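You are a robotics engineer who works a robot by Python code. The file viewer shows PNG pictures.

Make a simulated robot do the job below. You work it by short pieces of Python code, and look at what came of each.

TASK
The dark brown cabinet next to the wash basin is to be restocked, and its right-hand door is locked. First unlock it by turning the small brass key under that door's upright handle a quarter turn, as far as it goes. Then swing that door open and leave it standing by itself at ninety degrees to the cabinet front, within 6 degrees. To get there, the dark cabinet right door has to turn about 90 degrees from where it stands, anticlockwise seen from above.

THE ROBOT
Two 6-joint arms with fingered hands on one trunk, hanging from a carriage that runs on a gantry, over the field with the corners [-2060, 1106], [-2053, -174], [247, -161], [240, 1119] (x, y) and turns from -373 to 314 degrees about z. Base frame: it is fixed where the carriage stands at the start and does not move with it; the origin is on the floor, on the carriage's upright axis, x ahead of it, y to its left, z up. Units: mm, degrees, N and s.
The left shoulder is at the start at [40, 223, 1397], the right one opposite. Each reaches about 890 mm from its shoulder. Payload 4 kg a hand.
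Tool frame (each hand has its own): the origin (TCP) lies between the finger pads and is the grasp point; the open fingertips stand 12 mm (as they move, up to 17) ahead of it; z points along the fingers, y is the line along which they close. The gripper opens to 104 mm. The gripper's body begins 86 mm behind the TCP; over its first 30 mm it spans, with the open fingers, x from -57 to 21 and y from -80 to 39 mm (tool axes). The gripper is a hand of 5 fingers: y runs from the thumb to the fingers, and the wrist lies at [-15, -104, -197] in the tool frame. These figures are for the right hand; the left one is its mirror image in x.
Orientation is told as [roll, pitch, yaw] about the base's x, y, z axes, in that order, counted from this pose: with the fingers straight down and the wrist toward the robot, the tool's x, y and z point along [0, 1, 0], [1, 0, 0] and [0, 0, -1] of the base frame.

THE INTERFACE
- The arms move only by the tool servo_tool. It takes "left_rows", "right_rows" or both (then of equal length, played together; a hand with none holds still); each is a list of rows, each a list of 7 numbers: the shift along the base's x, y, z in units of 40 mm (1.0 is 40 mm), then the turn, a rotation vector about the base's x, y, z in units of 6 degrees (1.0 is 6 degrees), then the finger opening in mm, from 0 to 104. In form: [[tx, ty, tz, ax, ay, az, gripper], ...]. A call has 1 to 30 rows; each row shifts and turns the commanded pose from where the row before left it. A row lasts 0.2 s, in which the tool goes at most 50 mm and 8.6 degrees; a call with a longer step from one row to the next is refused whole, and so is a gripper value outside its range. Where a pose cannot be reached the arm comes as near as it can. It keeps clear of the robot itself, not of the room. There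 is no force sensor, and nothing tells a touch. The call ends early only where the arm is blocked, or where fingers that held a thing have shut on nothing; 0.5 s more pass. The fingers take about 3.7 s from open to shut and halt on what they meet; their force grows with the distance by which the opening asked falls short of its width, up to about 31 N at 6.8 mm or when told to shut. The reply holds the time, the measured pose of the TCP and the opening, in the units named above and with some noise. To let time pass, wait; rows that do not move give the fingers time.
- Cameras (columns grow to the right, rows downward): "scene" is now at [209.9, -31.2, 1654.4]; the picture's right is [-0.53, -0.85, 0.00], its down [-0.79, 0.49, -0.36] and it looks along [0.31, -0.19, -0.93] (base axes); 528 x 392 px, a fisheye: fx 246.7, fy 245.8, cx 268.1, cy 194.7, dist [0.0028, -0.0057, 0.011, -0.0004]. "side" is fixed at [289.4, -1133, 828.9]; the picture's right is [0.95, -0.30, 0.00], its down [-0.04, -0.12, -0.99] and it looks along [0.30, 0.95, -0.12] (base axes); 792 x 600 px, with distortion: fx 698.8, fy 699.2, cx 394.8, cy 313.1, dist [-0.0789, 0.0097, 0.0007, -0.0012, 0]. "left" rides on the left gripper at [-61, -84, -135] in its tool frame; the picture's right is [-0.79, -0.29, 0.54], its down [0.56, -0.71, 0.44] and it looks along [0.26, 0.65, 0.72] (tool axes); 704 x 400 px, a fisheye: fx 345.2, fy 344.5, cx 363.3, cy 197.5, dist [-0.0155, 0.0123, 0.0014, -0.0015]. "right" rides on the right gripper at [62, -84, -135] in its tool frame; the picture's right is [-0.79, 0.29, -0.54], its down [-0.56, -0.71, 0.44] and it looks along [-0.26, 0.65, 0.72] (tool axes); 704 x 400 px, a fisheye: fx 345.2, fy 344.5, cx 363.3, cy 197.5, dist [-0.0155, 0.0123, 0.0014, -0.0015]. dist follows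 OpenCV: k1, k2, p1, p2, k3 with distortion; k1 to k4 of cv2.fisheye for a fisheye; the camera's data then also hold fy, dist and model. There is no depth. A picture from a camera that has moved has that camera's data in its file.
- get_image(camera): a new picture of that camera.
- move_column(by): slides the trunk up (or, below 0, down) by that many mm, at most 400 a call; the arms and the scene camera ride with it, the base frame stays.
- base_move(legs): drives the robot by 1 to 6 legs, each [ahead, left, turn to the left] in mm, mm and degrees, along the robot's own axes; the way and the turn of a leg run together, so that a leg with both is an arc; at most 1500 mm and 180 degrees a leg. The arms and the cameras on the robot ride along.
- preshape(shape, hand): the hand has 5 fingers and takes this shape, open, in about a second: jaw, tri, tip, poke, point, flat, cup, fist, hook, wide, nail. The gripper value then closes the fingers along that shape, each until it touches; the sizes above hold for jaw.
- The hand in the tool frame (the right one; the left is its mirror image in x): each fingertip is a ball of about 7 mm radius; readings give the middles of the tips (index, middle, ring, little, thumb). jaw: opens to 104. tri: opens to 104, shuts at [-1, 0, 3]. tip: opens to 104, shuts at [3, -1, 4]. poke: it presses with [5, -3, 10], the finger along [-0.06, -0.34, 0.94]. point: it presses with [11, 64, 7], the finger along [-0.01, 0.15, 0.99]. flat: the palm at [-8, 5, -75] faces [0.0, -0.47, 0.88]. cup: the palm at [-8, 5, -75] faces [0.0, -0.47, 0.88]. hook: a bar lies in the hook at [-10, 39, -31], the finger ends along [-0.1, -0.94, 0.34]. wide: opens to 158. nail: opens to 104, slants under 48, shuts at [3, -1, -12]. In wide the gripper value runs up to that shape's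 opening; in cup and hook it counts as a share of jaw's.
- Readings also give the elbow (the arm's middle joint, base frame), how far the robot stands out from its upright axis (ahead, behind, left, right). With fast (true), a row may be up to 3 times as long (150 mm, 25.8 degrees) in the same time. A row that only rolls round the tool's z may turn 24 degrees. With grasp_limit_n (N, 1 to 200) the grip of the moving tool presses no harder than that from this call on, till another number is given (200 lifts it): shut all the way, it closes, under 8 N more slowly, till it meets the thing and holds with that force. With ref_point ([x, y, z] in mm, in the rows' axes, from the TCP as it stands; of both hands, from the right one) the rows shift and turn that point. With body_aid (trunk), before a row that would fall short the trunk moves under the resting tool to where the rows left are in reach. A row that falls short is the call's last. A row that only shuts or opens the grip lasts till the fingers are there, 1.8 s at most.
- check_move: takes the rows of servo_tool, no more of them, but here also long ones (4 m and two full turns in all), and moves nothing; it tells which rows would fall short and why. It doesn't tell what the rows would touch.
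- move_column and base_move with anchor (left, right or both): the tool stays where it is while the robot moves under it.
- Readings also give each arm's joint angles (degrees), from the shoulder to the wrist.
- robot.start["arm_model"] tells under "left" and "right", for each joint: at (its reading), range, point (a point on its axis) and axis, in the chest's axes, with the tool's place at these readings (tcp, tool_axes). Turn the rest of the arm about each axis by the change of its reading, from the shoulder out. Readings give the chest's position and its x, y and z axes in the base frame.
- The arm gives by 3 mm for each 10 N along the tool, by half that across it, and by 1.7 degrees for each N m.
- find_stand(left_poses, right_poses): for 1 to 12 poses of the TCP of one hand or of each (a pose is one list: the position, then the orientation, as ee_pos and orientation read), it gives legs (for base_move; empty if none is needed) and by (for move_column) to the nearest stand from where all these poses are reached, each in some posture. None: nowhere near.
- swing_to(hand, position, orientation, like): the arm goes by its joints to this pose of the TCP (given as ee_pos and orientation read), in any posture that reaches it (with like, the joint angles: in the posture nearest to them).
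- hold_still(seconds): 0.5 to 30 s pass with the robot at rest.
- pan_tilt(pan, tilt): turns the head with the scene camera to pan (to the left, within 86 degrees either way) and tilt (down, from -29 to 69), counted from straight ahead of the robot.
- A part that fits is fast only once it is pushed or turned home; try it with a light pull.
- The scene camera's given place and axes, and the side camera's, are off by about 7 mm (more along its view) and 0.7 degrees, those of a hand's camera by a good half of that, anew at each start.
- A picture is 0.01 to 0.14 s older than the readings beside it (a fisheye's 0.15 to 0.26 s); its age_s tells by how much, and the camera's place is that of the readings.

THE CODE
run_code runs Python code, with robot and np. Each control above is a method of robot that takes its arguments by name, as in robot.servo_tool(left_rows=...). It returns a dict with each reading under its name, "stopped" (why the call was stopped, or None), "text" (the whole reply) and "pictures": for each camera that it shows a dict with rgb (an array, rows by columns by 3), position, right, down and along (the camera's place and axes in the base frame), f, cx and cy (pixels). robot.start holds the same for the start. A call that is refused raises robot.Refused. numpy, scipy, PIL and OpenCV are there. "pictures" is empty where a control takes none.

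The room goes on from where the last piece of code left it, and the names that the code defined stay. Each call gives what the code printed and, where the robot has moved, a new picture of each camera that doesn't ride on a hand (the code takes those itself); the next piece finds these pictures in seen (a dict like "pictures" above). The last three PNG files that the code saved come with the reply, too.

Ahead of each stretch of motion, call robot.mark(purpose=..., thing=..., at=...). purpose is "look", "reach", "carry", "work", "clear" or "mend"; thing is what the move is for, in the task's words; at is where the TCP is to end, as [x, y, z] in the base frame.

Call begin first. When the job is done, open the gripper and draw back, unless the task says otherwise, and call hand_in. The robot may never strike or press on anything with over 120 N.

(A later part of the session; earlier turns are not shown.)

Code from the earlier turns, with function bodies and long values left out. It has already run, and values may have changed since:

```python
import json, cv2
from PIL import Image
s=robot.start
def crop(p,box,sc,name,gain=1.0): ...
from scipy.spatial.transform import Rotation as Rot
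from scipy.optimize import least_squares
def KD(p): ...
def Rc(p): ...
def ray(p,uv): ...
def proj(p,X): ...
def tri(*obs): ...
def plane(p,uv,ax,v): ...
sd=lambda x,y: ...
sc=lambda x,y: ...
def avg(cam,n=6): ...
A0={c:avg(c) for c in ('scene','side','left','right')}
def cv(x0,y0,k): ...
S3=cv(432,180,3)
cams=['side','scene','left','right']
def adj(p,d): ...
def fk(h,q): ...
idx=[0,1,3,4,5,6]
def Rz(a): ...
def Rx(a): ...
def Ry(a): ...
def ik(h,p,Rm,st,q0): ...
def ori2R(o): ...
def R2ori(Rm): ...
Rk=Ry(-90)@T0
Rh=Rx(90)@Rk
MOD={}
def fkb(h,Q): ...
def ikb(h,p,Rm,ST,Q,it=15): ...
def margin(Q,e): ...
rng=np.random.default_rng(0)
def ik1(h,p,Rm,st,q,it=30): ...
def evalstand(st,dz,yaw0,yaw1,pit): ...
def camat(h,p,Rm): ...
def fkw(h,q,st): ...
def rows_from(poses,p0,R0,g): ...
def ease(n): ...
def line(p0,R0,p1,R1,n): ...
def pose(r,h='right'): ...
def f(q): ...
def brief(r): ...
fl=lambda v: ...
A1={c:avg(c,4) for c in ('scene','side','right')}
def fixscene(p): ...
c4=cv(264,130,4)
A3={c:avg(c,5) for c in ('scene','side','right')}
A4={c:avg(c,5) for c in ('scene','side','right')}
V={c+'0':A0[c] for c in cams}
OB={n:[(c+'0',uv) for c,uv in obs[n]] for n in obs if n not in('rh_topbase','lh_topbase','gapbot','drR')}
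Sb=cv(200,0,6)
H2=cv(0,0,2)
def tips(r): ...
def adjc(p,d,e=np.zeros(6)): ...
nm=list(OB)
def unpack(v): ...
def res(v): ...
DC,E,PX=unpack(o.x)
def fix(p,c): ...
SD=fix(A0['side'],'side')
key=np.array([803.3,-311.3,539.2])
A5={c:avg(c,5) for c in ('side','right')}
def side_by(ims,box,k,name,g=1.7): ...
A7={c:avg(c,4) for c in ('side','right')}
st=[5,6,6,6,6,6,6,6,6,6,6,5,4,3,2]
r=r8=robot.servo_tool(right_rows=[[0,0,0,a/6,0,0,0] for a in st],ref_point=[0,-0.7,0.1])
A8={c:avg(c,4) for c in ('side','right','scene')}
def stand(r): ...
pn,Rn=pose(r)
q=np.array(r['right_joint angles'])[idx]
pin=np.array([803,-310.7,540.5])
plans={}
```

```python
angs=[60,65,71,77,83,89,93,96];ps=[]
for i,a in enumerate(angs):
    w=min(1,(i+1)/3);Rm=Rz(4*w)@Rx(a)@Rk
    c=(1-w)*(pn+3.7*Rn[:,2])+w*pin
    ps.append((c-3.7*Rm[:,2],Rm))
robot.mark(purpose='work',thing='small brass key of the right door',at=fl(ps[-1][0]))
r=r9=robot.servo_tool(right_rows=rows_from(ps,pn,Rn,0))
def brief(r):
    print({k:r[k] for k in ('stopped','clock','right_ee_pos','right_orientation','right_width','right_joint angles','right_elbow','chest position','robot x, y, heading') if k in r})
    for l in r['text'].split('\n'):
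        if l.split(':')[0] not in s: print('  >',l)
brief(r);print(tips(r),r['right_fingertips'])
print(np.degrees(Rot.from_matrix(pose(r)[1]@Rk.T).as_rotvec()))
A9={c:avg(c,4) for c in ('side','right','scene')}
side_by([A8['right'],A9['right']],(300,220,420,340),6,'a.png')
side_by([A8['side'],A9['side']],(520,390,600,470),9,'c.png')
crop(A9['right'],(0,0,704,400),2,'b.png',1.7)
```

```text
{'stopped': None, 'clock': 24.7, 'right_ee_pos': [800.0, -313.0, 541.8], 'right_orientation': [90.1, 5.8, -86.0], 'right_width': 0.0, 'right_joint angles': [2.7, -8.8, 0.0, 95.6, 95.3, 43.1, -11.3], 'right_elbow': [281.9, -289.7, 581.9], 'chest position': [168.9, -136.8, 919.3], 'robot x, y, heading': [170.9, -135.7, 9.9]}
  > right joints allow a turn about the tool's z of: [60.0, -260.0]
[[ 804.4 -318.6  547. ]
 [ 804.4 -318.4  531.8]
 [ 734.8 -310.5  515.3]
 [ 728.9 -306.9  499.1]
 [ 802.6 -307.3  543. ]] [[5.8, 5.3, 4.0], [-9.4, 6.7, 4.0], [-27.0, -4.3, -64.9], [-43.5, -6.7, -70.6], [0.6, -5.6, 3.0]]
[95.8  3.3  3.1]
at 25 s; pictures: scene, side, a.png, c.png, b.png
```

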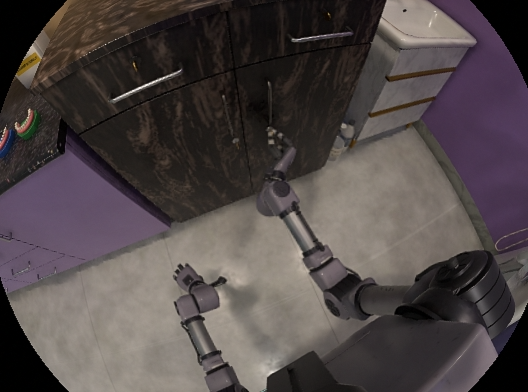

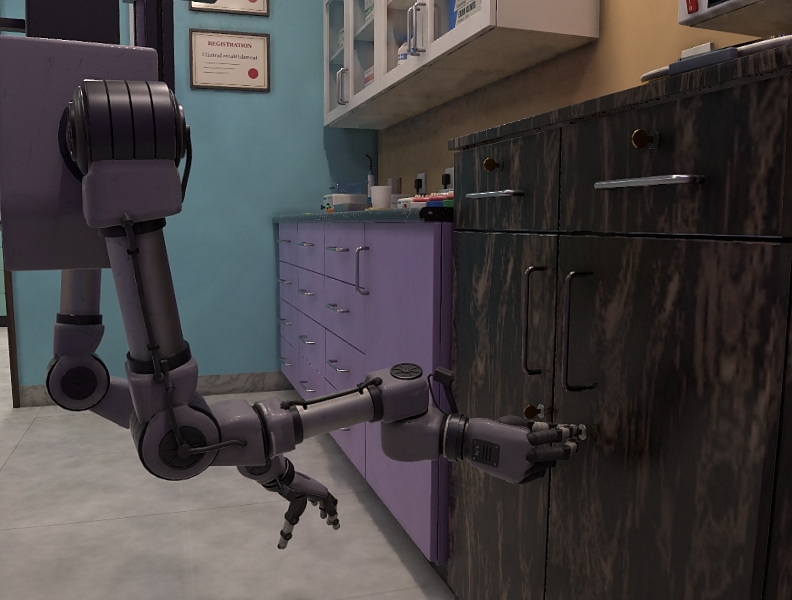

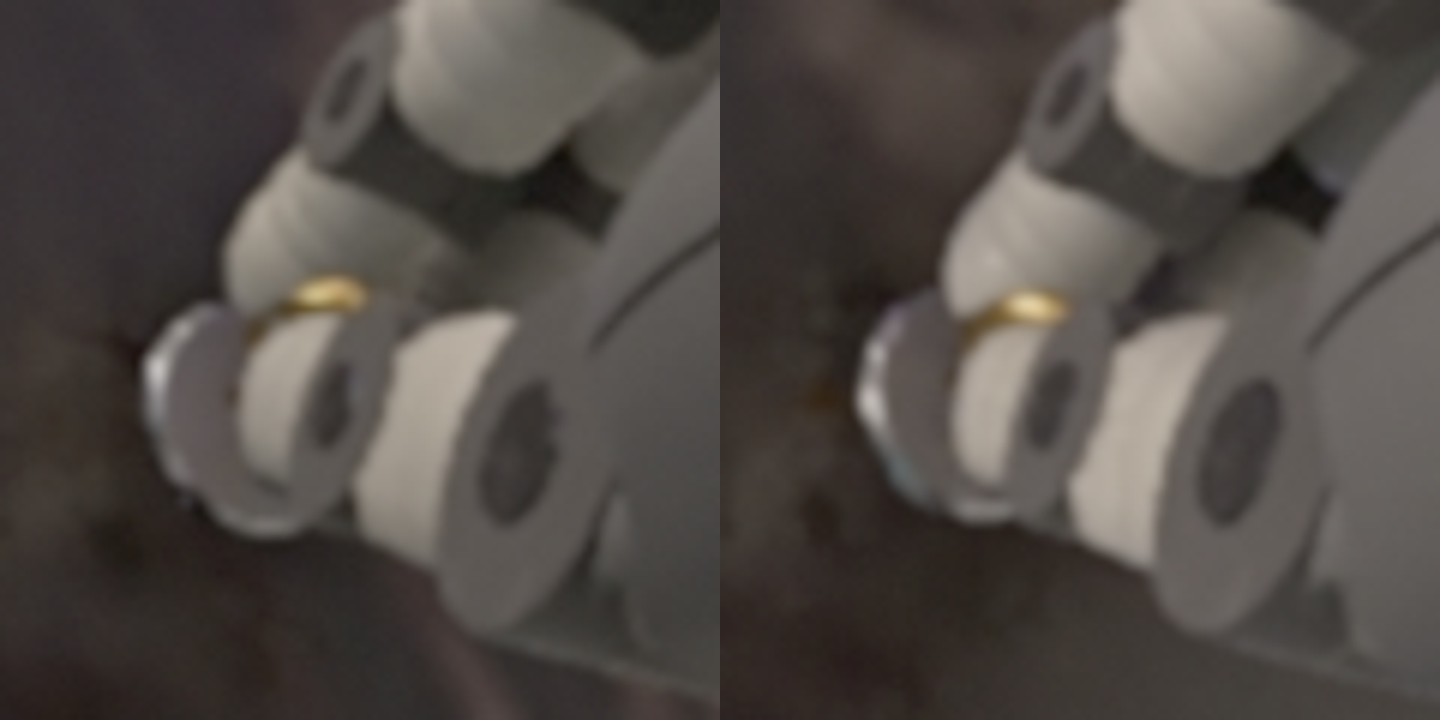

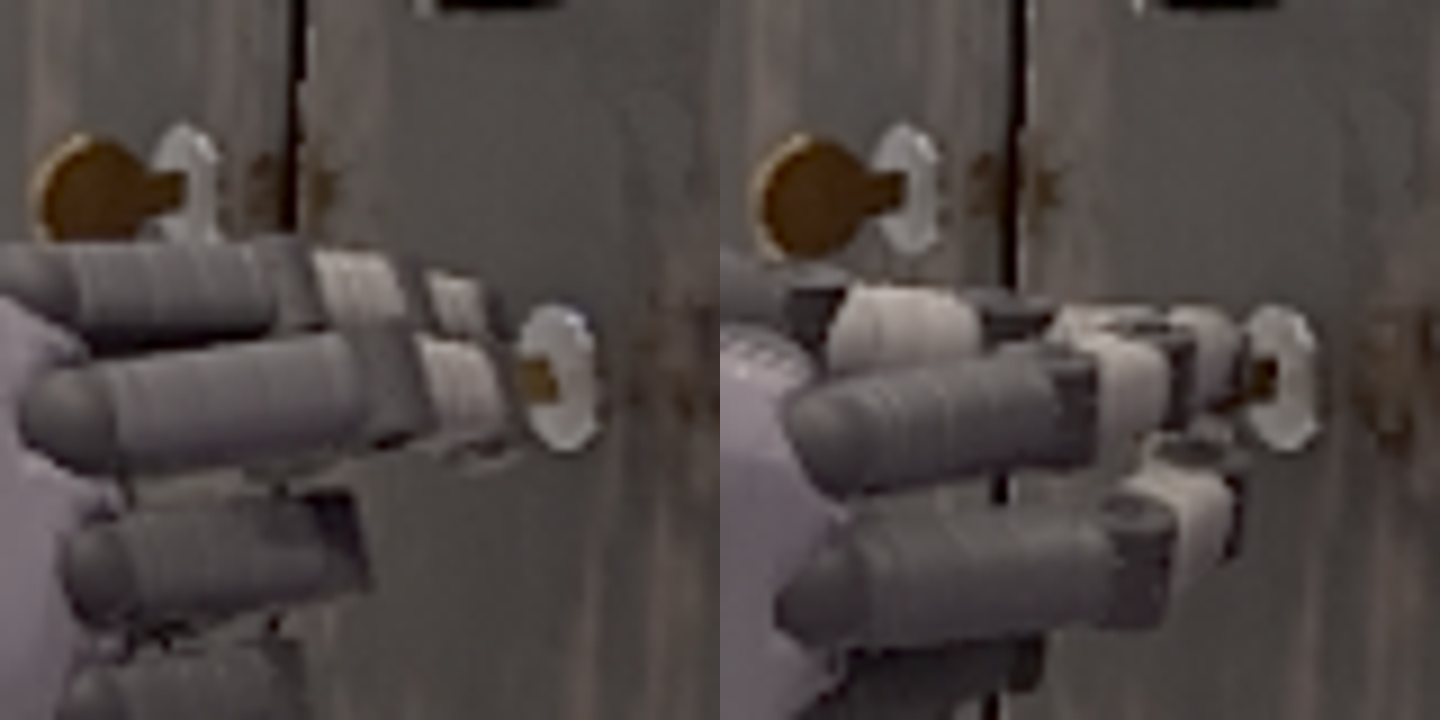

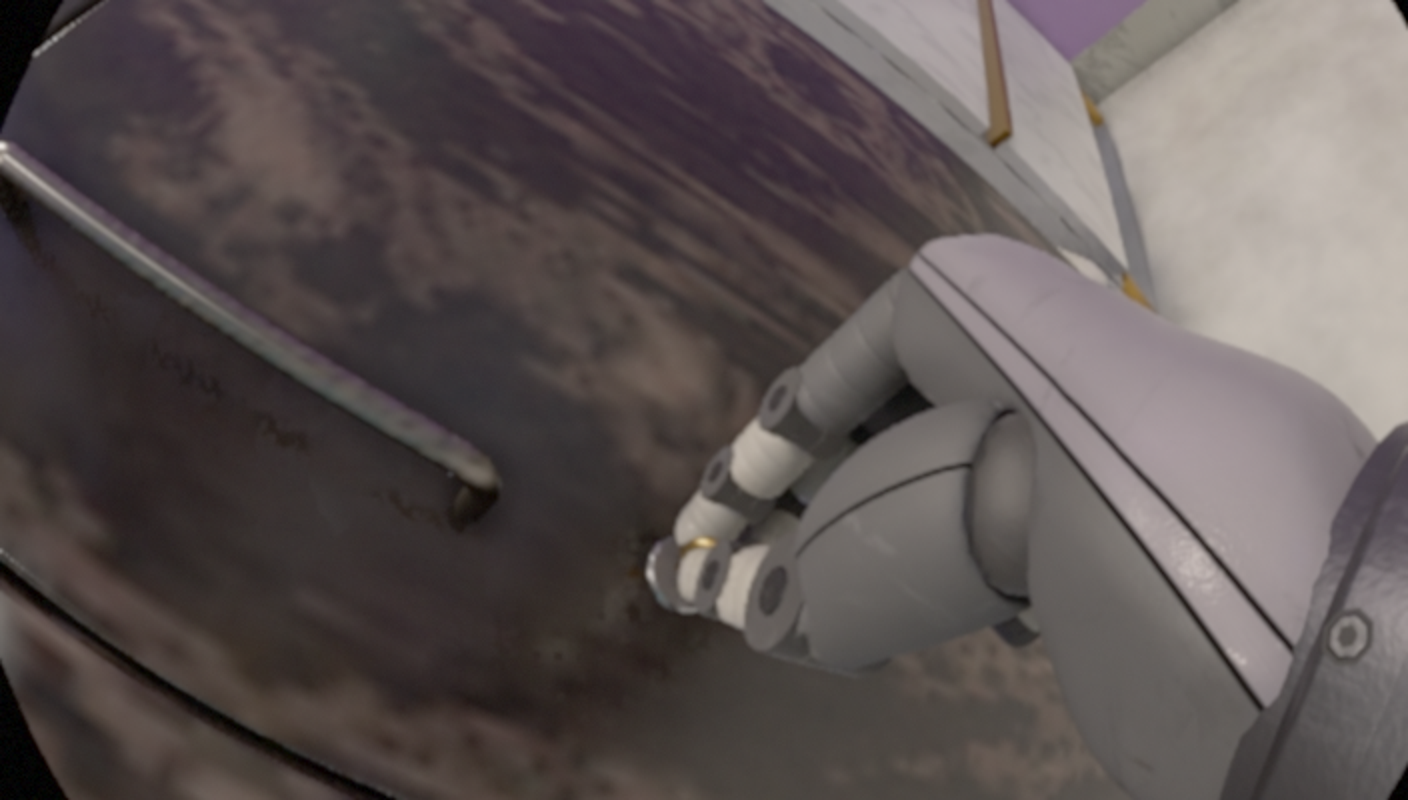

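```python
hinge=np.array([829,-621,0.]);hb=np.array([796.3,-302,685.])
# chair as a point cloud
CH=[]
for a in np.radians(np.arange(0,360,15)):
    for rr in(0.5,1): CH.append([128+35*rr*np.sin(a),-780+110*rr*np.cos(a),965+105*rr*np.sin(a)])
ol=np.array([[95,-780,850],[75,-660,795],[30,-555,720],[-60,-520,545]])
for i in range(3):
    for t in np.linspace(0,1,5):
        p=ol[i]+(ol[i+1]-ol[i])*t;CH+= [list(p),[p[0]+20,(p[1]-780)/2,p[2]],[p[0]+30,-780,p[2]]]
CH.append([160,-770,810]);CH=np.array(CH)
def chairdist(P):
    pts=np.concatenate([P[:,2:3]+(P[:,j:j+1]-P[:,2:3])*t for j in(1,4) for t in(0,.25,.5,.75,1)],1)
    return np.sqrt(np.maximum(0,((pts**2).sum(2)[...,None]+(CH**2).sum(1)-2*pts@CH.T).min((1,2))))
def doordist(P,a):
    pts=np.concatenate([P[:,2:3]+(P[:,j:j+1]-P[:,2:3])*t for j in(1,4) for t in(0,.25,.5,.75,1)],1)
    l=(pts-hinge)@Rz(a);d=l-np.clip(l,[-3,0,60],[16,395,812]);return np.linalg.norm(d,axis=2).min(1)
def margin(Q,e):
    rg=MOD['right']['rg'];mg=np.minimum(Q-rg[:,0],rg[:,1]-Q);mg[:,2]=np.minimum(mg[:,2],Q[:,2]-20);mg[:,1]=2*(Q[:,1]+11.5)
    return np.minimum(mg.min(1),np.abs(Q[:,4])-10)-e
def evalb(X,y1):
    n=len(X);ST=X[:,:4];y0=X[:,4];pit=X[:,5]
    Q=np.tile([10,-5,80,80,45,0.],(n,1));M=np.full(n,99.);CD=np.full(n,999.);DD=CD.copy()
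    for a in list(range(0,91,10))+[-1]:
        aa=90 if a<0 else a
        Rm=Rot.from_euler('z',(y0+aa*(y1-y0)/90)[:,None],degrees=True).as_matrix()@Rot.from_euler('y',pit[:,None],degrees=True).as_matrix()@Rh
        p=hinge+Rz(aa)@(hb-hinge)-(45*Rm[:,:,2] if a<0 else 0)
        Q,e,P=ikb('right',p,Rm,ST,Q,10);M=np.minimum(M,margin(Q,e));CD=np.minimum(CD,chairdist(P));DD=np.minimum(DD,doordist(P,aa))
    return np.minimum(np.minimum(M,(CD-90)/5),(DD-80)/3),M,CD,DD
lo=np.array([60,-155,950,-10,-10,0.]);hi=np.array([238,0,1300,60,15,15.])
for y1 in(75,68,60):
    X=rng.uniform(lo,hi,(1500,6))
    for g in range(4):
        sc_,M,CD,DD=evalb(X,y1);b=np.argsort(-sc_)[:25]
        if g<3: X=np.clip(np.vstack([X[b],rng.multivariate_normal(X[b].mean(0),1.5*np.cov(X[b].T),500)]),lo,hi)
    for i in b[:3]:print(y1,X[i],M[i].round(1),CD[i].round(),DD[i].round())
    X=np.array([[169,-136,z,9.7,y0_,pt] for z in range(1000,1280,20) for y0_ in(0,5,10,15) for pt in(0,8,15)],float)
    sc_,M,CD,DD=evalb(X,y1)
    for i in np.argsort(-sc_)[:2]:print('   here',X[i],M[i].round(1),CD[i].round(),DD[i].round())
```

```text
75 [ 197.   -95.6 1038.6   -5.2   15.     8.4] 0.6 90.0 177.0
75 [ 159.5 -109.5 1069.3   -0.9   15.    11.3] 0.3 85.0 177.0
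75 [ 184.1 -103.7 1039.7   -3.7   13.4    7.9] 0.4 84.0 185.0
   here [ 169.  -136.  1100.     9.7   15.     8. ] -0.7 42.0 161.0
   here [ 169.  -136.  1100.     9.7   10.     8. ] -0.7 42.0 161.0
68 [ 226.7  -74.6 1074.9   -5.9   15.    12.3] 3.7 110.0 175.0
68 [ 238.   -75.3 1085.    -5.9   14.4   13.1] 3.1 111.0 172.0
68 [ 238.   -66.3 1050.    -8.2   12.1   10. ] 3.3 105.0 176.0
   here [ 169.  -136.  1100.     9.7   15.     0. ] -1.8 70.0 166.0
   here [ 169.  -136.  1100.     9.7   10.     0. ] -1.8 69.0 166.0
60 [ 238.   -55.3 1087.7   -4.9    8.8   11.5] 7.3 122.0 173.0
60 [ 238.   -61.9 1095.    -3.4   12.8   10.4] 7.7 122.0 173.0
60 [ 199.1  -63.7 1094.4   -2.9   10.7   11.1] 7.4 122.0 176.0
   here [ 169.  -136.  1160.     9.7   15.     8. ] 8.2 88.0 179.0
   here [ 169.  -136.  1160.     9.7   10.     8. ] 8.2 87.0 179.0
at 25 s; pictures: none, as the robot has not moved
```

```python
for y1 in(70,62):
  for pt in(10,20,30,40):
    X=np.array([[169,-136,z,9.7,y0_,pt] for z in range(1000,1400,10) for y0_ in(0,5,10,15)],float)
    sc_,M,CD,DD=evalb(X,y1)
    for i in np.argsort(-sc_)[:1]:print(y1,'here',X[i],M[i].round(1),CD[i].round(),DD[i].round())
def show(st,y0,y1,pit,a0=0):
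    q=[10,-5,80,80,45,0.];print(st,y0,y1,pit)
    for a in list(range(a0,91,10))+[-1]:
        aa=90 if a<0 else a;Rm=Rz(y0+aa*(y1-y0)/90)@Ry(pit)@Rh
        p=hinge+Rz(aa)@(hb-hinge)-(45*Rm[:,2] if a<0 else 0)
        q,e,P=ik1('right',p,Rm,st,q);print(' ',a,q,e.round(1),P[2],chairdist(P[None])[0].round(),doordist(P[None],aa)[0].round())
show([232,-62,1085,-3],8,63,11)
show([235,-62,1085,2],4,63,8)
show([235,-150,1120,35],4,65,8)
```

```text
70 here [ 169.  -136.  1130.     9.7   15.    10. ] 2.4 61.0 178.0
70 here [ 169.  -136.  1180.     9.7   15.    20. ] 0.6 70.0 172.0
70 here [ 169.  -136.  1230.     9.7   15.    30. ] 2.3 90.0 159.0
70 here [ 169.  -136.  1270.     9.7    0.    40. ] 1.6 97.0 152.0
62 here [ 169.  -136.  1160.     9.7   15.    10. ] 8.0 81.0 179.0
62 here [ 169.  -136.  1210.     9.7   15.    20. ] 5.3 94.0 169.0
62 here [ 169.  -136.  1260.     9.7   15.    30. ] 2.9 104.0 155.0
62 here [ 169.  -136.  1300.     9.7    0.    40. ] 2.5 111.0 148.0
[232, -62, 1085, -3] 8 63 11
  0 [ -4.3  -8.1 102.9 116.3  30.  -41. ] 0.0 [ 267.5 -238.8  743. ] 396.0 239.0
  10 [-13.9  -0.5 111.8 128.6  26.1 -45.6] 0.0 [ 207.  -281.2  743.7] 327.0 234.0
  20 [-22.6  10.6 118.  135.5  23.7 -41.7] 0.0 [ 155.2 -344.4  761. ] 248.0 228.0
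  30 [-30.9  23.6 122.2 132.   21.9 -26.8] 0.0 [ 117.4 -417.3  798.9] 181.0 223.0
  40 [-39.5  36.1 124.  115.2  21.4  -0.8] 0.0 [  96.4 -481.1  851.1] 160.0 217.0
  50 [-47.7  45.4 121.   87.1  23.4  33. ] 0.0 [  89.1 -523.   900. ] 158.0 212.0
  60 [-53.3  52.2 111.7  59.2  30.7  65.3] 0.0 [  95.2 -550.5  934.9] 126.0 206.0
  70 [-53.6  56.3  97.1  38.3  41.   90.5] 0.0 [ 109.7 -565.5  947.3] 108.0 201.0
  80 [-44.7  55.3  76.3  16.2  53.8 113.6] 0.0 [ 129.2 -563.1  924.3] 112.0 195.0
  90 [-23.4  51.6  45.4  -7.9  74.8 131. ] 0.0 [ 189.3 -553.2  876.9] 143.0 173.0
  -1 [-11.1  51.4  24.1 -16.3  89.2 133.3] 0.0 [ 234.5 -554.6  868.4] 139.0 175.0
[235, -62, 1085, 2] 4 63 8
  0 [ -6.2  -7.3 104.2 104.9  36.3 -27.5] 0.0 [ 274.2 -240.2  742.4] 399.0 234.0
  10 [-16.8  -0.7 113.7 113.9  31.3 -29.5] 0.0 [ 212.  -281.8  746.9] 329.0 230.0
  20 [-26.5   9.5 120.3 118.5  28.6 -24.1] 0.0 [ 160.4 -344.5  767.8] 252.0 225.0
  30 [-35.8  21.6 124.  114.3  27.6  -9.2] 0.0 [ 124.5 -416.   808. ] 190.0 220.0
  40 [-45.1  33.5 124.4 100.   28.6  14.1] 0.0 [ 107.6 -479.7  861.1] 172.0 215.0
  50 [-53.6  43.9 120.1  80.3  33.2  41. ] 0.0 [ 109.4 -528.2  913.6] 148.0 210.0
  60 [-59.9  52.6 110.8  63.4  41.6  64.4] 0.0 [ 126.6 -562.3  953.8] 108.0 205.0
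  70 [-60.8  56.8  96.9  47.6  50.2  85.3] 0.0 [ 143.  -576.3  966.6] 95.0 200.0
  80 [-52.4  55.4  76.3  27.2  60.  107.5] 0.0 [ 156.1 -571.2  941.7] 105.0 196.0
  90 [-30.4  51.3  43.5   2.   79.2 127.8] 0.0 [ 209.4 -554.7  884.1] 150.0 170.0
  -1 [ -6.7  49.6   6.  -15.5 101.5 131.5] 2.3 [ 296.1 -545.3  860. ] 160.0 136.0
[235, -150, 1120, 35] 4 65 8
  0 [-20.5   8.6 110.5 104.7  71.4  -6.8] 0.0 [ 350.9 -404.   790.7] 361.0 234.0
  10 [-32.    7.4 117.6 101.2  64.6  -2.7] 0.0 [ 293.9 -435.2  814.6] 302.0 230.0
  20 [-43.4   7.6 121.8  95.9  58.2   5.1] 0.0 [ 247.9 -469.1  851.5] 257.0 225.0
  30 [-54.    9.4 122.9  87.9  53.7  17.1] 0.0 [ 217.3 -503.   896. ] 201.0 221.0
  40 [-63.   12.4 120.4  77.2  52.3  32.5] 0.0 [ 204.1 -534.3  940.6] 157.0 216.0
  50 [-66.   16.7 114.4  66.1  54.9  48.9] 33.1 [ 215.9 -556.5  958.3] 144.0 183.0
  60 [-66.   21.9 105.6  56.9  61.   63.9] 72.6 [ 240.2 -574.9  962.5] 146.0 142.0
  70 [-66.   26.4  93.   49.2  68.7  77.6] 83.3 [ 262.7 -589.4  967. ] 153.0 128.0
  80 [-66.   29.2  74.4  41.   77.7  91.6] 50.9 [ 277.2 -597.5  970.2] 161.0 150.0
  90 [-60.6  30.8  45.7  31.3  91.2 107.3] 0.0 [ 297.9 -593.3  948.6] 173.0 137.0
  -1 [-50.8  29.5  22.   27.8 103.  117.2] 8.6 [ 318.3 -570.8  907.4] 162.0 126.0
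at 25 s; pictures: none, as the robot has not moved
```

```python
S4=fix(A4['scene'],'scene')
print('edge front',[plane(SD,S3(*uv),0,827) for uv in[(1046,182),(1008,800),(967,1200)]],plane(S4,Sb(1030,253),0,827))
print('gap behind',[plane(SD,S3(*uv),1,-622) for uv in[(1008,800),(1040,800),(1002,1200)]])
pn,Rn=pose(r)
pb=np.array([752,-308,540.]);Rb=Rz(9)@Ry(10)@Rh
p1=pn+[-26,0.5,0]
ps=[(pn,Rn),(pn+[-4,0,0],Rn),(pn+[-14,0.3,0],Rn),(p1,Rn)]+line(p1,Rn,pb,Rb,3)
rows=rows_from(ps,pn,Rn,[24,28,32,32,32,32,32])
print(robot.check_move(right_rows=rows)['text'])
robot.mark(purpose='clear',thing='small brass key of the right door',at=fl(pb))
r=r10=robot.servo_tool(right_rows=rows);brief(r)
A10={c:avg(c,5) for c in ('side','right','scene')}
def overlay(p,curves,box,k,name,g=1.7):
    a=np.clip(255*(p['rgb'].astype(float)/255)**(1/g),0,255).astype(np.uint8)
    im=Image.fromarray(a).crop(box);im=np.array(im.resize((im.width*k,im.height*k),Image.BICUBIC))
    for X,col in curves:
        uv=(proj(p,X)-box[:2]+.5)*k-.5
        cv2.polylines(im,[np.round(uv*16).astype(np.int32)],False,col,1,cv2.LINE_AA,4)
    Image.fromarray(im).save(name)
th=np.radians(np.arange(0,361,10))
def keyring(a,c=key):return c+(np.c_[11.5*np.cos(th),11.5*np.sin(th),0*th])@Rx(a).T
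RC=fix(A10['right'],'right');u=proj(RC,key)[0].astype(int)
overlay(RC,[(keyring(90),(0,255,0)),(keyring(80),(255,0,0))],(u[0]-50,u[1]-50,u[0]+50,u[1]+50),9,'a.png')
crop(A10['side'],(500,370,610,470),9,'c.png',1.7)
```

```text
edge front [array([ 827. , -625. ,  813.9]), array([ 827. , -629.1,  616.3]), array([ 827. , -628.8,  477.5])] [ 827.  -615.8  815.3]
gap behind [array([ 834.6, -622. ,  613.3]), array([ 848.8, -622. ,  611.8]), array([ 850.2, -622. ,  469.8])]
every row is in reach
right fingertips at the last pose, as now bent (base frame): [[757.0, -310.0, 542.0], [754.0, -312.0, 527.0], [682.0, -312.0, 522.0], [673.0, -311.0, 508.0], [753.0, -299.0, 537.0]]
{'stopped': None, 'clock': 27.6, 'right_ee_pos': [751.2, -306.3, 537.3], 'right_orientation': [79.6, 0.2, -80.8], 'right_width': 33.0, 'right_joint angles': [-7.0, -7.1, 0.0, 109.2, 111.2, 40.8, -35.7], 'right_elbow': [229.8, -308.3, 577.4], 'chest position': [168.4, -135.1, 919.2], 'robot x, y, heading': [170.9, -135.7, 9.9]}
  > right joints allow a turn about the tool's z of: [50.0, -270.0]
at 28 s; pictures: scene, side, a.png, c.png
```

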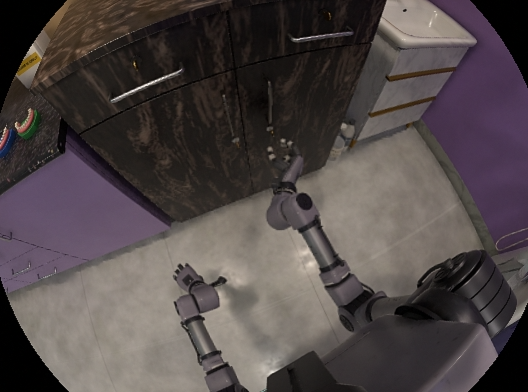

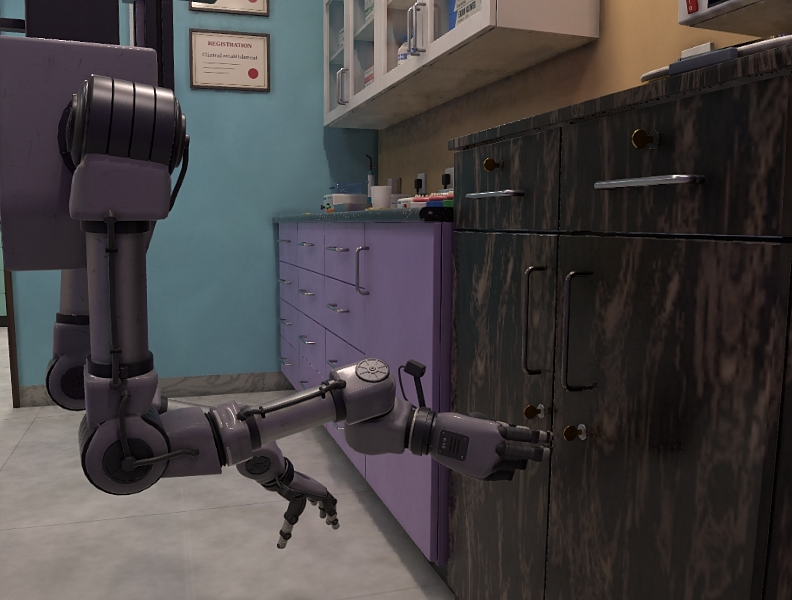

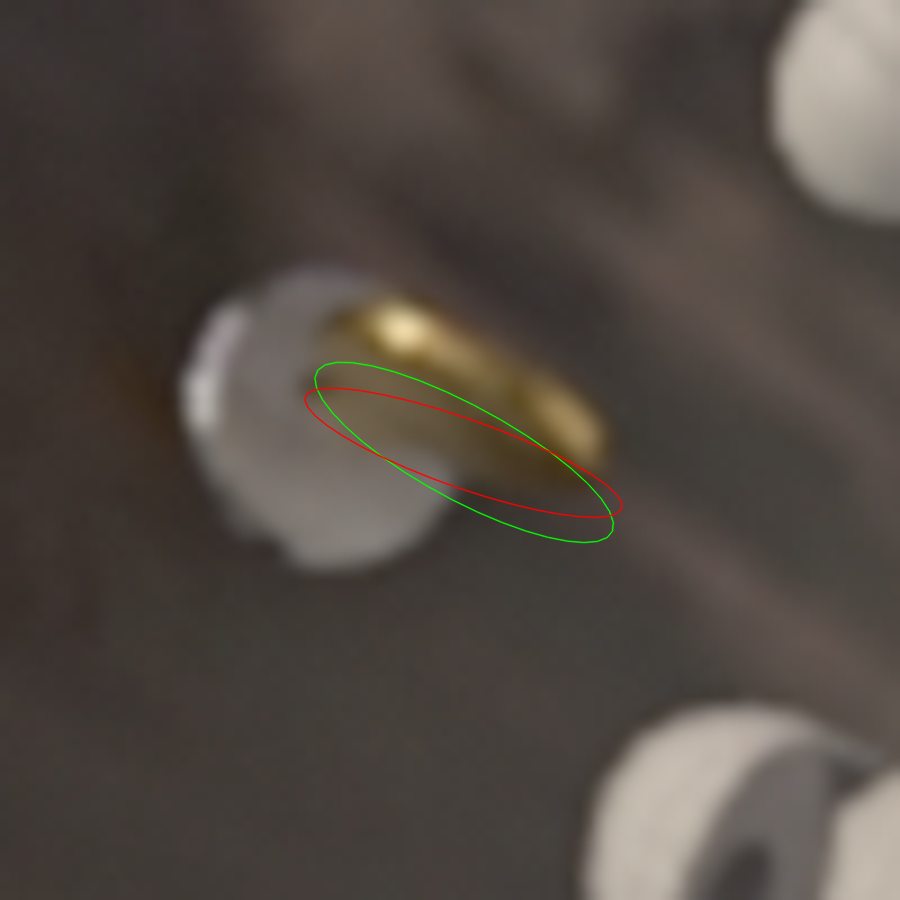

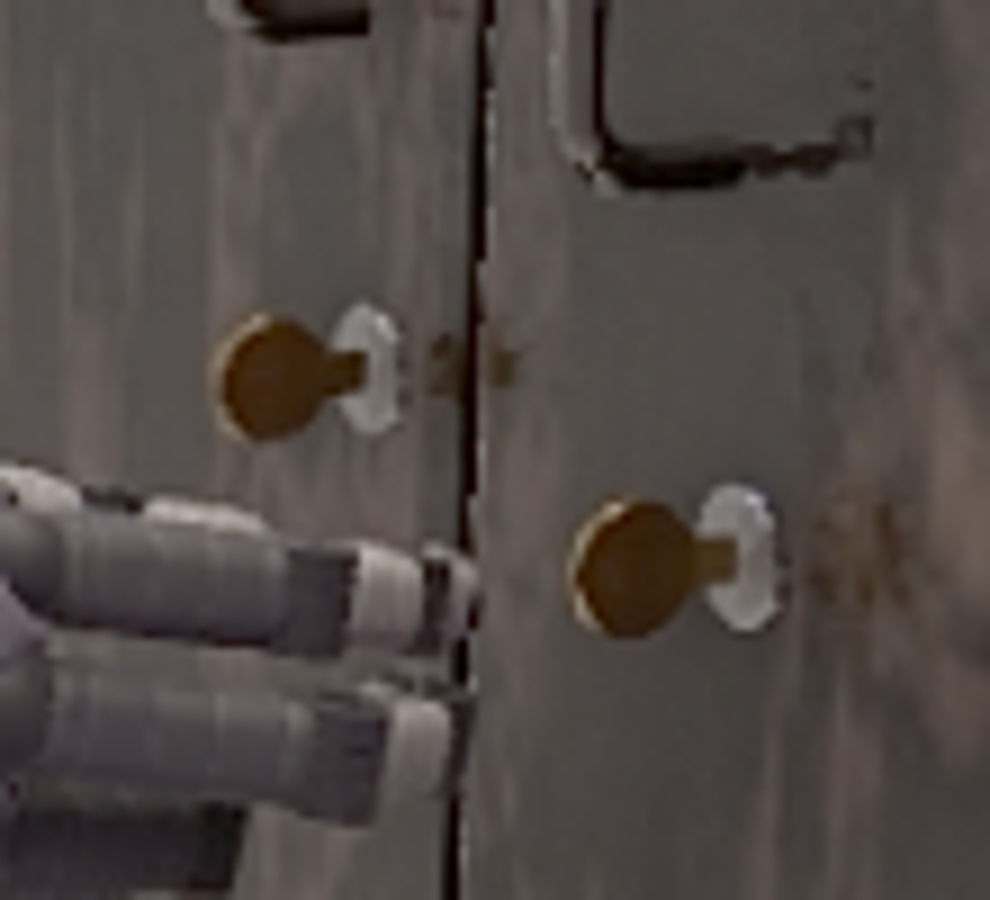

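```python
pn,Rn=pose(r);STD=np.array([234,-56,1082,-4.]);st0=stand(r)+[0,0,162,0];q=np.array(r['right_joint angles'])[idx]
js=[ik1('right',pn+[0,0,162],Rn,st0+(STD-st0)*t,q)[0] for t in np.linspace(0,1,5)];print(np.array(js))
assert min(j[1] for j in js)>-10 and min(j[4] for j in js)>12
robot.mark(purpose='reach',thing="right door's upright handle",at=[795,-304,690])
r=robot.move_column(by=162);brief(r)
assert not r['stopped']
r=r11=robot.base_move(legs=[[68,76,-13.9]],anchor='right');brief(r);print(r['left_ee_pos'])
A11={c:avg(c,5) for c in ('side','right','scene')}
RC=fix(A11['right'],'right')
def bar(x,y):return np.c_[np.full(12,x),np.full(12,y),np.linspace(612,748,12)]
overlay(RC,[(bar(796.3,-302),(0,255,0)),(keyring(90),(255,0,0))],(0,0,704,400),2,'a.png')
```

```text
[[ -6.9  -7.  109.2 111.4  40.9 -35.9]
 [ -8.5  -7.3 110.4 113.6  37.6 -38.2]
 [ -9.8  -7.3 111.4 116.5  34.5 -40.7]
 [-11.   -6.8 112.1 120.   31.5 -43.5]
 [-12.   -5.9 112.6 124.2  28.9 -46.6]]
{'stopped': None, 'clock': 30.1, 'right_ee_pos': [751.2, -306.5, 699.0], 'right_orientation': [79.7, 0.2, -80.8], 'right_width': 33.0, 'right_joint angles': [-7.0, -7.1, 0.0, 109.1, 111.1, 40.7, -35.5], 'right_elbow': [229.3, -309.2, 741.0], 'chest position': [169.9, -135.4, 1082.5], 'robot x, y, heading': [170.9, -135.7, 9.9]}
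{'stopped': None, 'clock': 33.2, 'right_ee_pos': [751.1, -305.4, 699.1], 'right_orientation': [79.4, 0.5, -81.0], 'right_width': 33.0, 'right_joint angles': [-11.7, -6.3, 0.0, 112.5, 124.8, 29.0, -47.4], 'right_elbow': [221.8, -242.4, 742.7], 'chest position': [232.5, -55.7, 1082.8], 'robot x, y, heading': [234.5, -58.8, -4.1]}
[631.7, 111.1, 402.8]
at 33 s; pictures: scene, side, a.png
```

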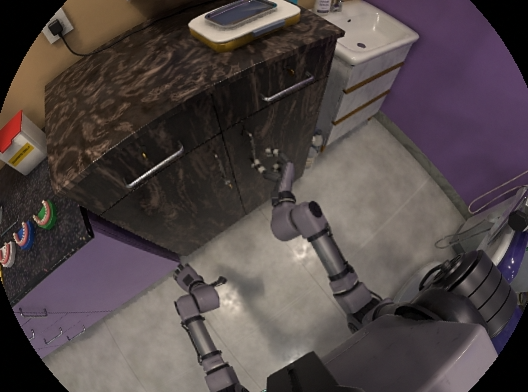

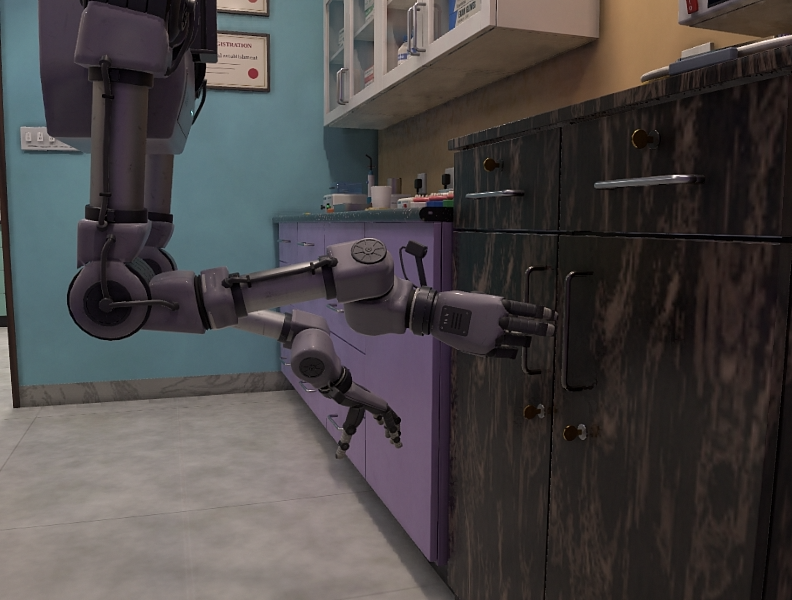

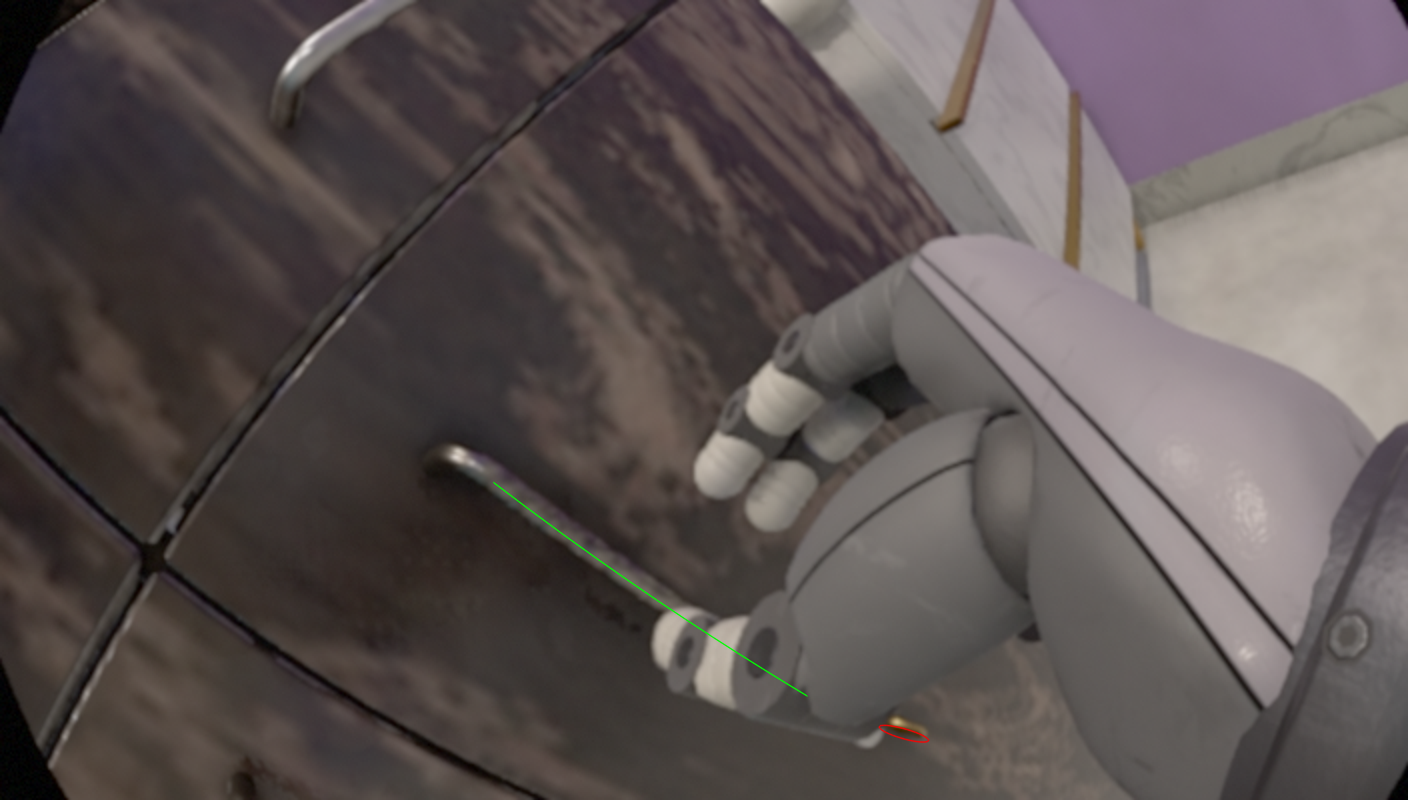

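```python
V.update(right5=A5['right'],rightA=A10['right'],rightB=A11['right'],right8=A8['right'])
uA=proj(fix(A10['right'],'right'),key)[0].astype(int);KA=cv(uA[0]-50,uA[1]-50,9)
OB['rkey']+=[('right5',cv(260,200,7)(703,545)),('rightA',KA(462,397))]
OB['rrose']+=[('rightA',KA(324,419))]
OB['lrose']+=[('right8',H2(284,774))]
OB['cross']+=[('rightB',H2(152,557))]
vn=list(V)
o=least_squares(res,np.r_[np.zeros(24+6*len(vn)),np.ravel([PX[n] for n in nm])],loss='soft_l1')
DC,E,PX=unpack(o.x);print(o.cost,o.fun[-12:])
for c in cams:print(c,DC[c].round(2).tolist())
for n in nm:print(n,PX[n])
SD=fix(A0['side'],'side');RC=fix(A11['right'],'right')
def vline(*obs):
    A=[];b=[]
    for p,uv in obs:
        o_,d=ray(p,uv);n=np.array([-d[1],d[0]]);n/=np.linalg.norm(n);A.append(n);b.append(n@o_[:2])
    return np.linalg.lstsq(np.array(A),np.array(b),rcond=None)[0]
bxy=vline((SD,sd(430,450)),(RC,H2(590,546)));print('bar',bxy)
print('edge',vline((SD,S3(1008,800)),(RC,H2(860,125))),vline((SD,S3(1046,182)),(fix(A4['scene'],'scene'),Sb(1030,253))),plane(RC,H2(860,125),0,826),plane(SD,S3(1008,800),0,826))
print('knob',tri((fix(A1['scene'],'scene'),c4(655,265)),(fix(A11['scene'],'scene'),(518,220))))
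crop(A11['scene'],(400,150,528,300),7,'b.png',1.4)
```

```text
34.84859394217398 [-0.1  0.4 -0.9 -0.3 -0.2 -0.2 -0.5 -1.  -0.7 -0.6 -0.4 -0.4]
side [-0.61, 1.11, 7.08, -0.36, 0.13, -0.35]
scene [-1.19, 2.77, 6.4, 0.33, -0.2, -0.18]
left [-0.24, -2.6, -2.21, 0.16, -0.22, 0.21]
right [-0.29, -5.67, 0.16, -0.16, -0.11, -0.37]
rkey [ 803.5 -312.4  539.5]
lkey [ 802.5 -197.4  540. ]
rrose [ 823.2 -311.6  539.2]
lrose [ 822.2 -197.3  539.3]
cross [ 824.6 -227.4  812.6]
rh_botbase [ 824.9 -302.7  600.4]
lh_botbase [ 824.1 -187.5  598.8]
rh_topbend [ 801.9 -302.5  757.8]
rh_botbend [ 800.9 -303.4  601.2]
door_tr [ 830.9 -621.4  814. ]
door_br [ 827.5 -619.6   68.4]
bar [ 795.9 -303. ]
edge [ 833.5 -623.6] [ 831.2 -621.4] [ 826.  -610.7  684.4] [ 826.  -630.5  616.9]
knob (array([ 144.6, -655. ,  942.9]), [0.3, 0.3])
at 33 s; pictures: b.png
```

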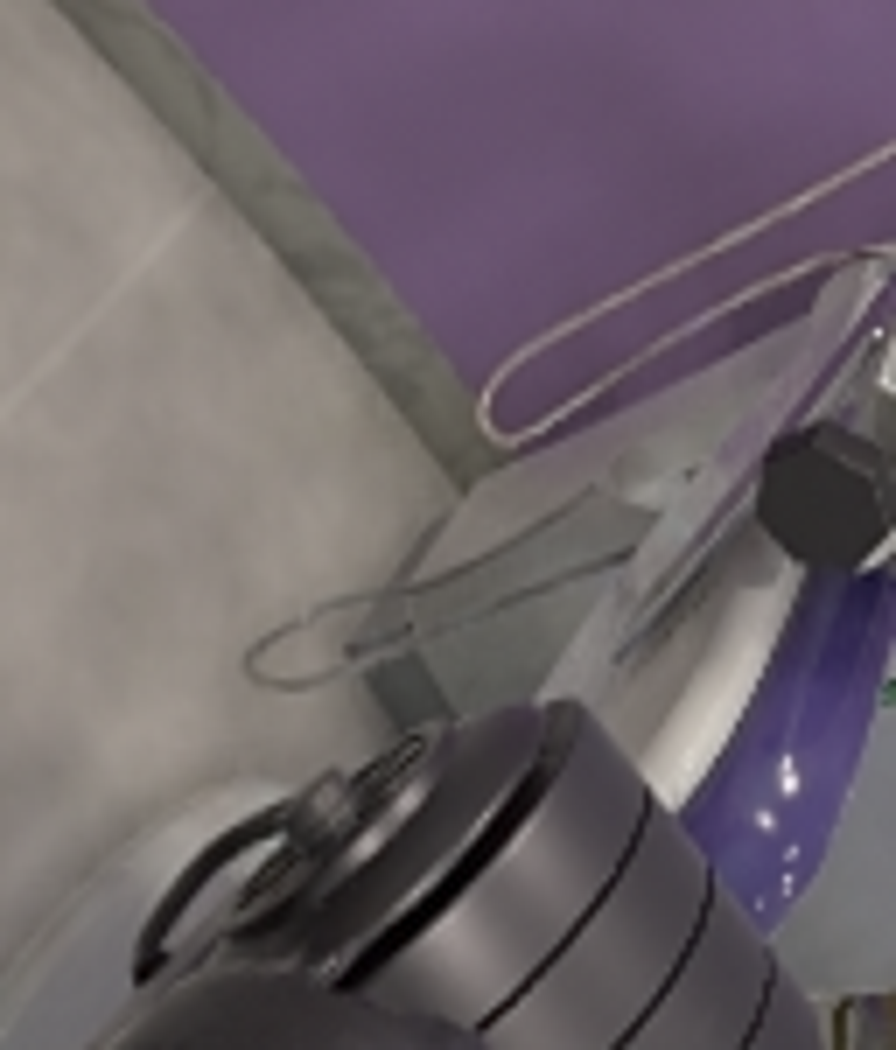

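```python
S1=fix(A1['scene'],'scene');S11=fix(A11['scene'],'scene');c7=cv(400,150,7)
def curve(pts,n=80):
    pts=np.array(pts,float);t=np.linspace(0,len(pts)-1,n);return np.c_[np.interp(t,range(len(pts)),pts[:,0]),np.interp(t,range(len(pts)),pts[:,1])]
rim1=curve([c4(*u) for u in[(497,570),(515,525),(545,475),(578,420),(612,370),(645,335),(672,313)]])
for u in[(665,785),(700,740),(735,685),(765,620),(785,580)]:
    c=[tri((S11,c7(*u)),(S1,v)) for v in rim1];i=np.argmin([x[1][0] for x in c]);print(u,i,c[i],[c[j][0] for j in range(80) if c[j][1][0]<2][::3])
print(S11['position'])
crop(A1['scene'],(370,140,490,310),7,'a.png',1.3)
crop(A3['scene'],(400,180,528,330),6,'b.png',1.4)
```

```text
(665, 785) 48 (array([  81.8, -592.7,  844.5]), [0.5, 0.5]) [array([  81.4, -590.3,  844.2])]
(700, 740) 53 (array([  89.4, -605.8,  861.7]), [0.3, 0.3]) [array([  89.4, -603. ,  861.8])]
(735, 685) 60 (array([  92.6, -630.3,  870.4]), [0.5, 0.5]) [array([  92.6, -630.3,  870.4])]
(765, 620) 70 (array([  92.5, -670.6,  869.3]), [0.0, 0.0]) [array([  93.4, -667.5,  870.6])]
(785, 580) 78 (array([  90.2, -699.8,  867.2]), [0.2, 0.2]) [array([  91.2, -696.4,  868.6])]
[ 441.  -102.  1332.8]
at 33 s; pictures: a.png, b.png
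```

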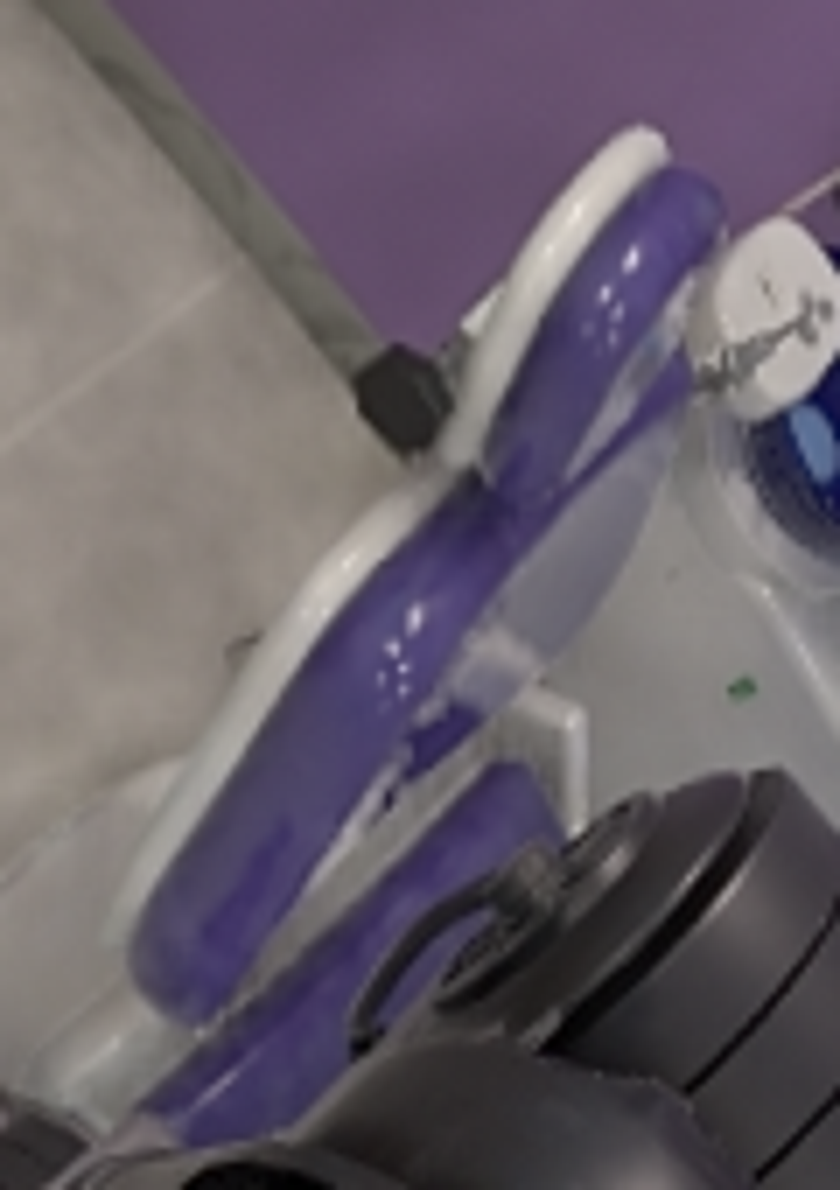

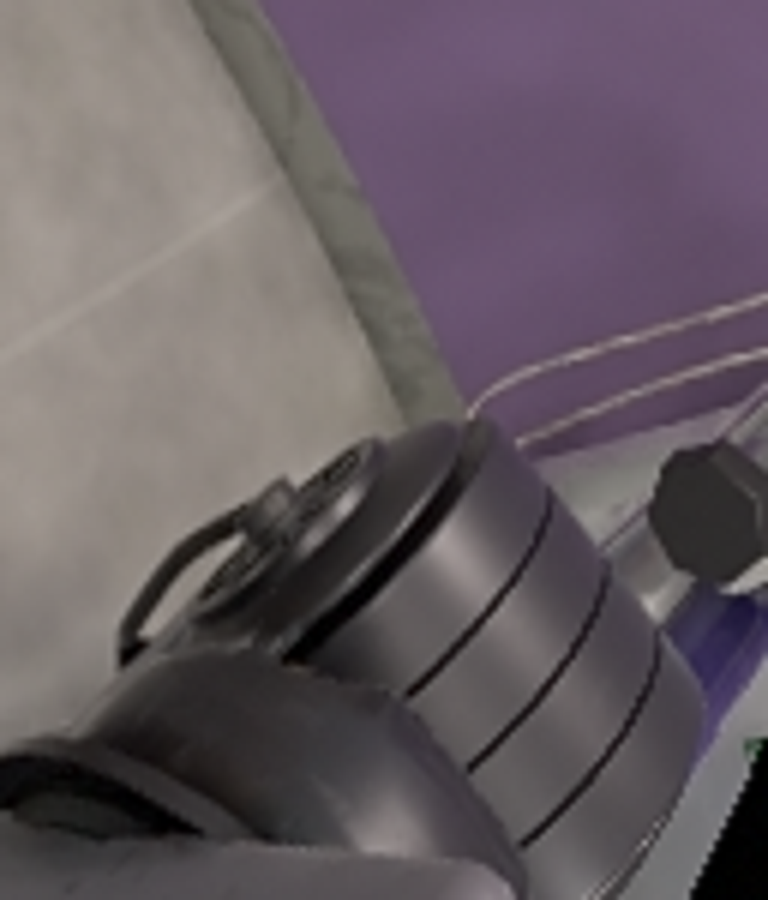

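```python
CH=[]
for a in np.radians(np.arange(0,360,20)):
    for dx in(0,-50): CH.append([140+22*np.sin(a)+dx,-742+120*np.cos(a),997+75*np.sin(a)-dx*.3])
    CH.append([145+30*np.cos(a),-640,943+30*np.sin(a)])
ol=np.array([[102,-745,880],[102,-620,880],[90,-580,845],[60,-540,780],[-40,-495,600]])
for i in range(4):
    for t in np.linspace(0,1,4):
        p=ol[i]+(ol[i+1]-ol[i])*t;CH+=[list(p),list(p+[-60,0,20]),[p[0]+30,-745,p[2]]]
CH=np.array(CH);hinge=np.array([831,-621,0.]);hb=np.array([795.9,-303,700.])
def evalb(X,y1,a0=0,a1=90):
    n=len(X);ST=X[:,:4];y0=X[:,4];pit=X[:,5]
    Q=np.tile([10,-5,80,80,45,0.],(n,1));M=np.full(n,99.);CD=np.full(n,999.);DD=CD.copy()
    for a in list(range(a0,a1+1,10))+([-1] if a1==90 else []):
        aa=90 if a<0 else a
        Rm=Rot.from_euler('z',(y0+aa*(y1-y0)/90)[:,None],degrees=True).as_matrix()@Rot.from_euler('y',pit[:,None],degrees=True).as_matrix()@Rh
        p=hinge+Rz(aa)@(hb-hinge)-(40*Rm[:,:,2] if a<0 else 0)
        Q,e,P=ikb('right',p,Rm,ST,Q,10 if a!=a0 else 20);M=np.minimum(M,margin(Q,e));CD=np.minimum(CD,chairdist(P));DD=np.minimum(DD,doordist(P,aa))
    return np.minimum(np.minimum(M,(CD-110)/8),(DD-80)/3),M,CD,DD
here=stand(r);print(here)
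for y1 in(70,62):
  for pt in(10,20,30,40,50):
    X=np.array([[here[0],here[1],z,here[3],y0_,pt] for z in range(1000,1460,10) for y0_ in(0,5,10,15)],float)
    sc_,M,CD,DD=evalb(X,y1)
    for i in np.argsort(-sc_)[:1]:print(y1,'here',X[i],M[i].round(1),CD[i].round(),DD[i].round())
for a0,lo,hi in[(30,[60,-155,950,-40,9,10.],[240,0,1350,80,9.1,10.1]),(30,[60,-155,1082,-40,9,10.],[240,0,1083,80,9.1,10.1]),(0,[60,-155,950,-40,0,5.],[240,0,1350,80,12,30])]:
  for y1 in(70,62):
    X=rng.uniform(lo,hi,(1200,6))
    for g in range(4):
        sc_,M,CD,DD=evalb(X,y1,a0);b=np.argsort(-sc_)[:25]
        if g<3: X=np.clip(np.vstack([X[b],rng.multivariate_normal(X[b].mean(0),1.5*np.cov(X[b].T),400)]),lo,hi)
    for i in b[:2]:print(a0,y1,X[i],M[i].round(1),CD[i].round(),DD[i].round())
```

```text
[ 232.5  -55.7 1082.8   -4.3]
70 here [ 232.5  -55.7 1060.    -4.3   15.    10. ] -16.6 26.0 129.0
70 here [ 232.5  -55.7 1100.    -4.3   15.    20. ] -0.6 32.0 159.0
70 here [ 232.5  -55.7 1160.    -4.3   10.    30. ] -4.4 55.0 154.0
70 here [ 232.5  -55.7 1200.    -4.3    0.    40. ] -15.6 64.0 149.0
70 here [ 232.5  -55.7 1190.    -4.3    0.    50. ] -54.9 51.0 146.0
62 here [ 232.5  -55.7 1100.    -4.3   15.    10. ] -3.6 71.0 163.0
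62 here [ 232.5  -55.7 1150.    -4.3   15.    20. ] -5.1 70.0 161.0
62 here [ 232.5  -55.7 1200.    -4.3    0.    30. ] -0.6 80.0 151.0
62 here [ 232.5  -55.7 1210.    -4.3    0.    40. ] -5.4 61.0 150.0
62 here [ 232.5  -55.7 1200.    -4.3    0.    50. ] -43.6 52.0 135.0
30 70 [ 240.  -103.4 1114.2   -4.9    9.    10.1] -6.5 59.0 173.0
30 70 [ 221.2  -90.9 1105.3   -3.4    9.    10.1] -5.0 58.0 157.0
30 62 [ 233.5  -97.  1151.6   -4.1    9.1   10. ] -2.0 72.0 169.0
30 62 [ 240.   -42.4 1076.4   -6.9    9.    10.1] 0.4 70.0 168.0
30 70 [ 238.4  -73.7 1082.5   -6.8    9.    10.1] -5.9 59.0 151.0
30 70 [ 233.1  -74.7 1082.3   -6.2    9.1   10.1] -4.7 58.0 155.0
30 62 [ 240.   -47.5 1083.    -6.2    9.    10.1] 2.1 70.0 170.0
30 62 [ 237.3  -47.9 1082.5   -6.1    9.    10.1] 2.5 70.0 172.0
0 70 [ 226.1 -148.9 1241.    25.1    5.7   30. ] 3.2 79.0 157.0
0 70 [ 148.4 -138.7 1219.1   29.8    6.    29.6] 0.8 78.0 158.0
0 62 [ 188.1 -153.5 1236.3   35.8   12.    26.6] 0.2 98.0 151.0
0 62 [ 186.2 -154.8 1251.2   34.6   12.    29.3] 2.6 97.0 151.0
at 33 s; pictures: none, as the robot has not moved
```

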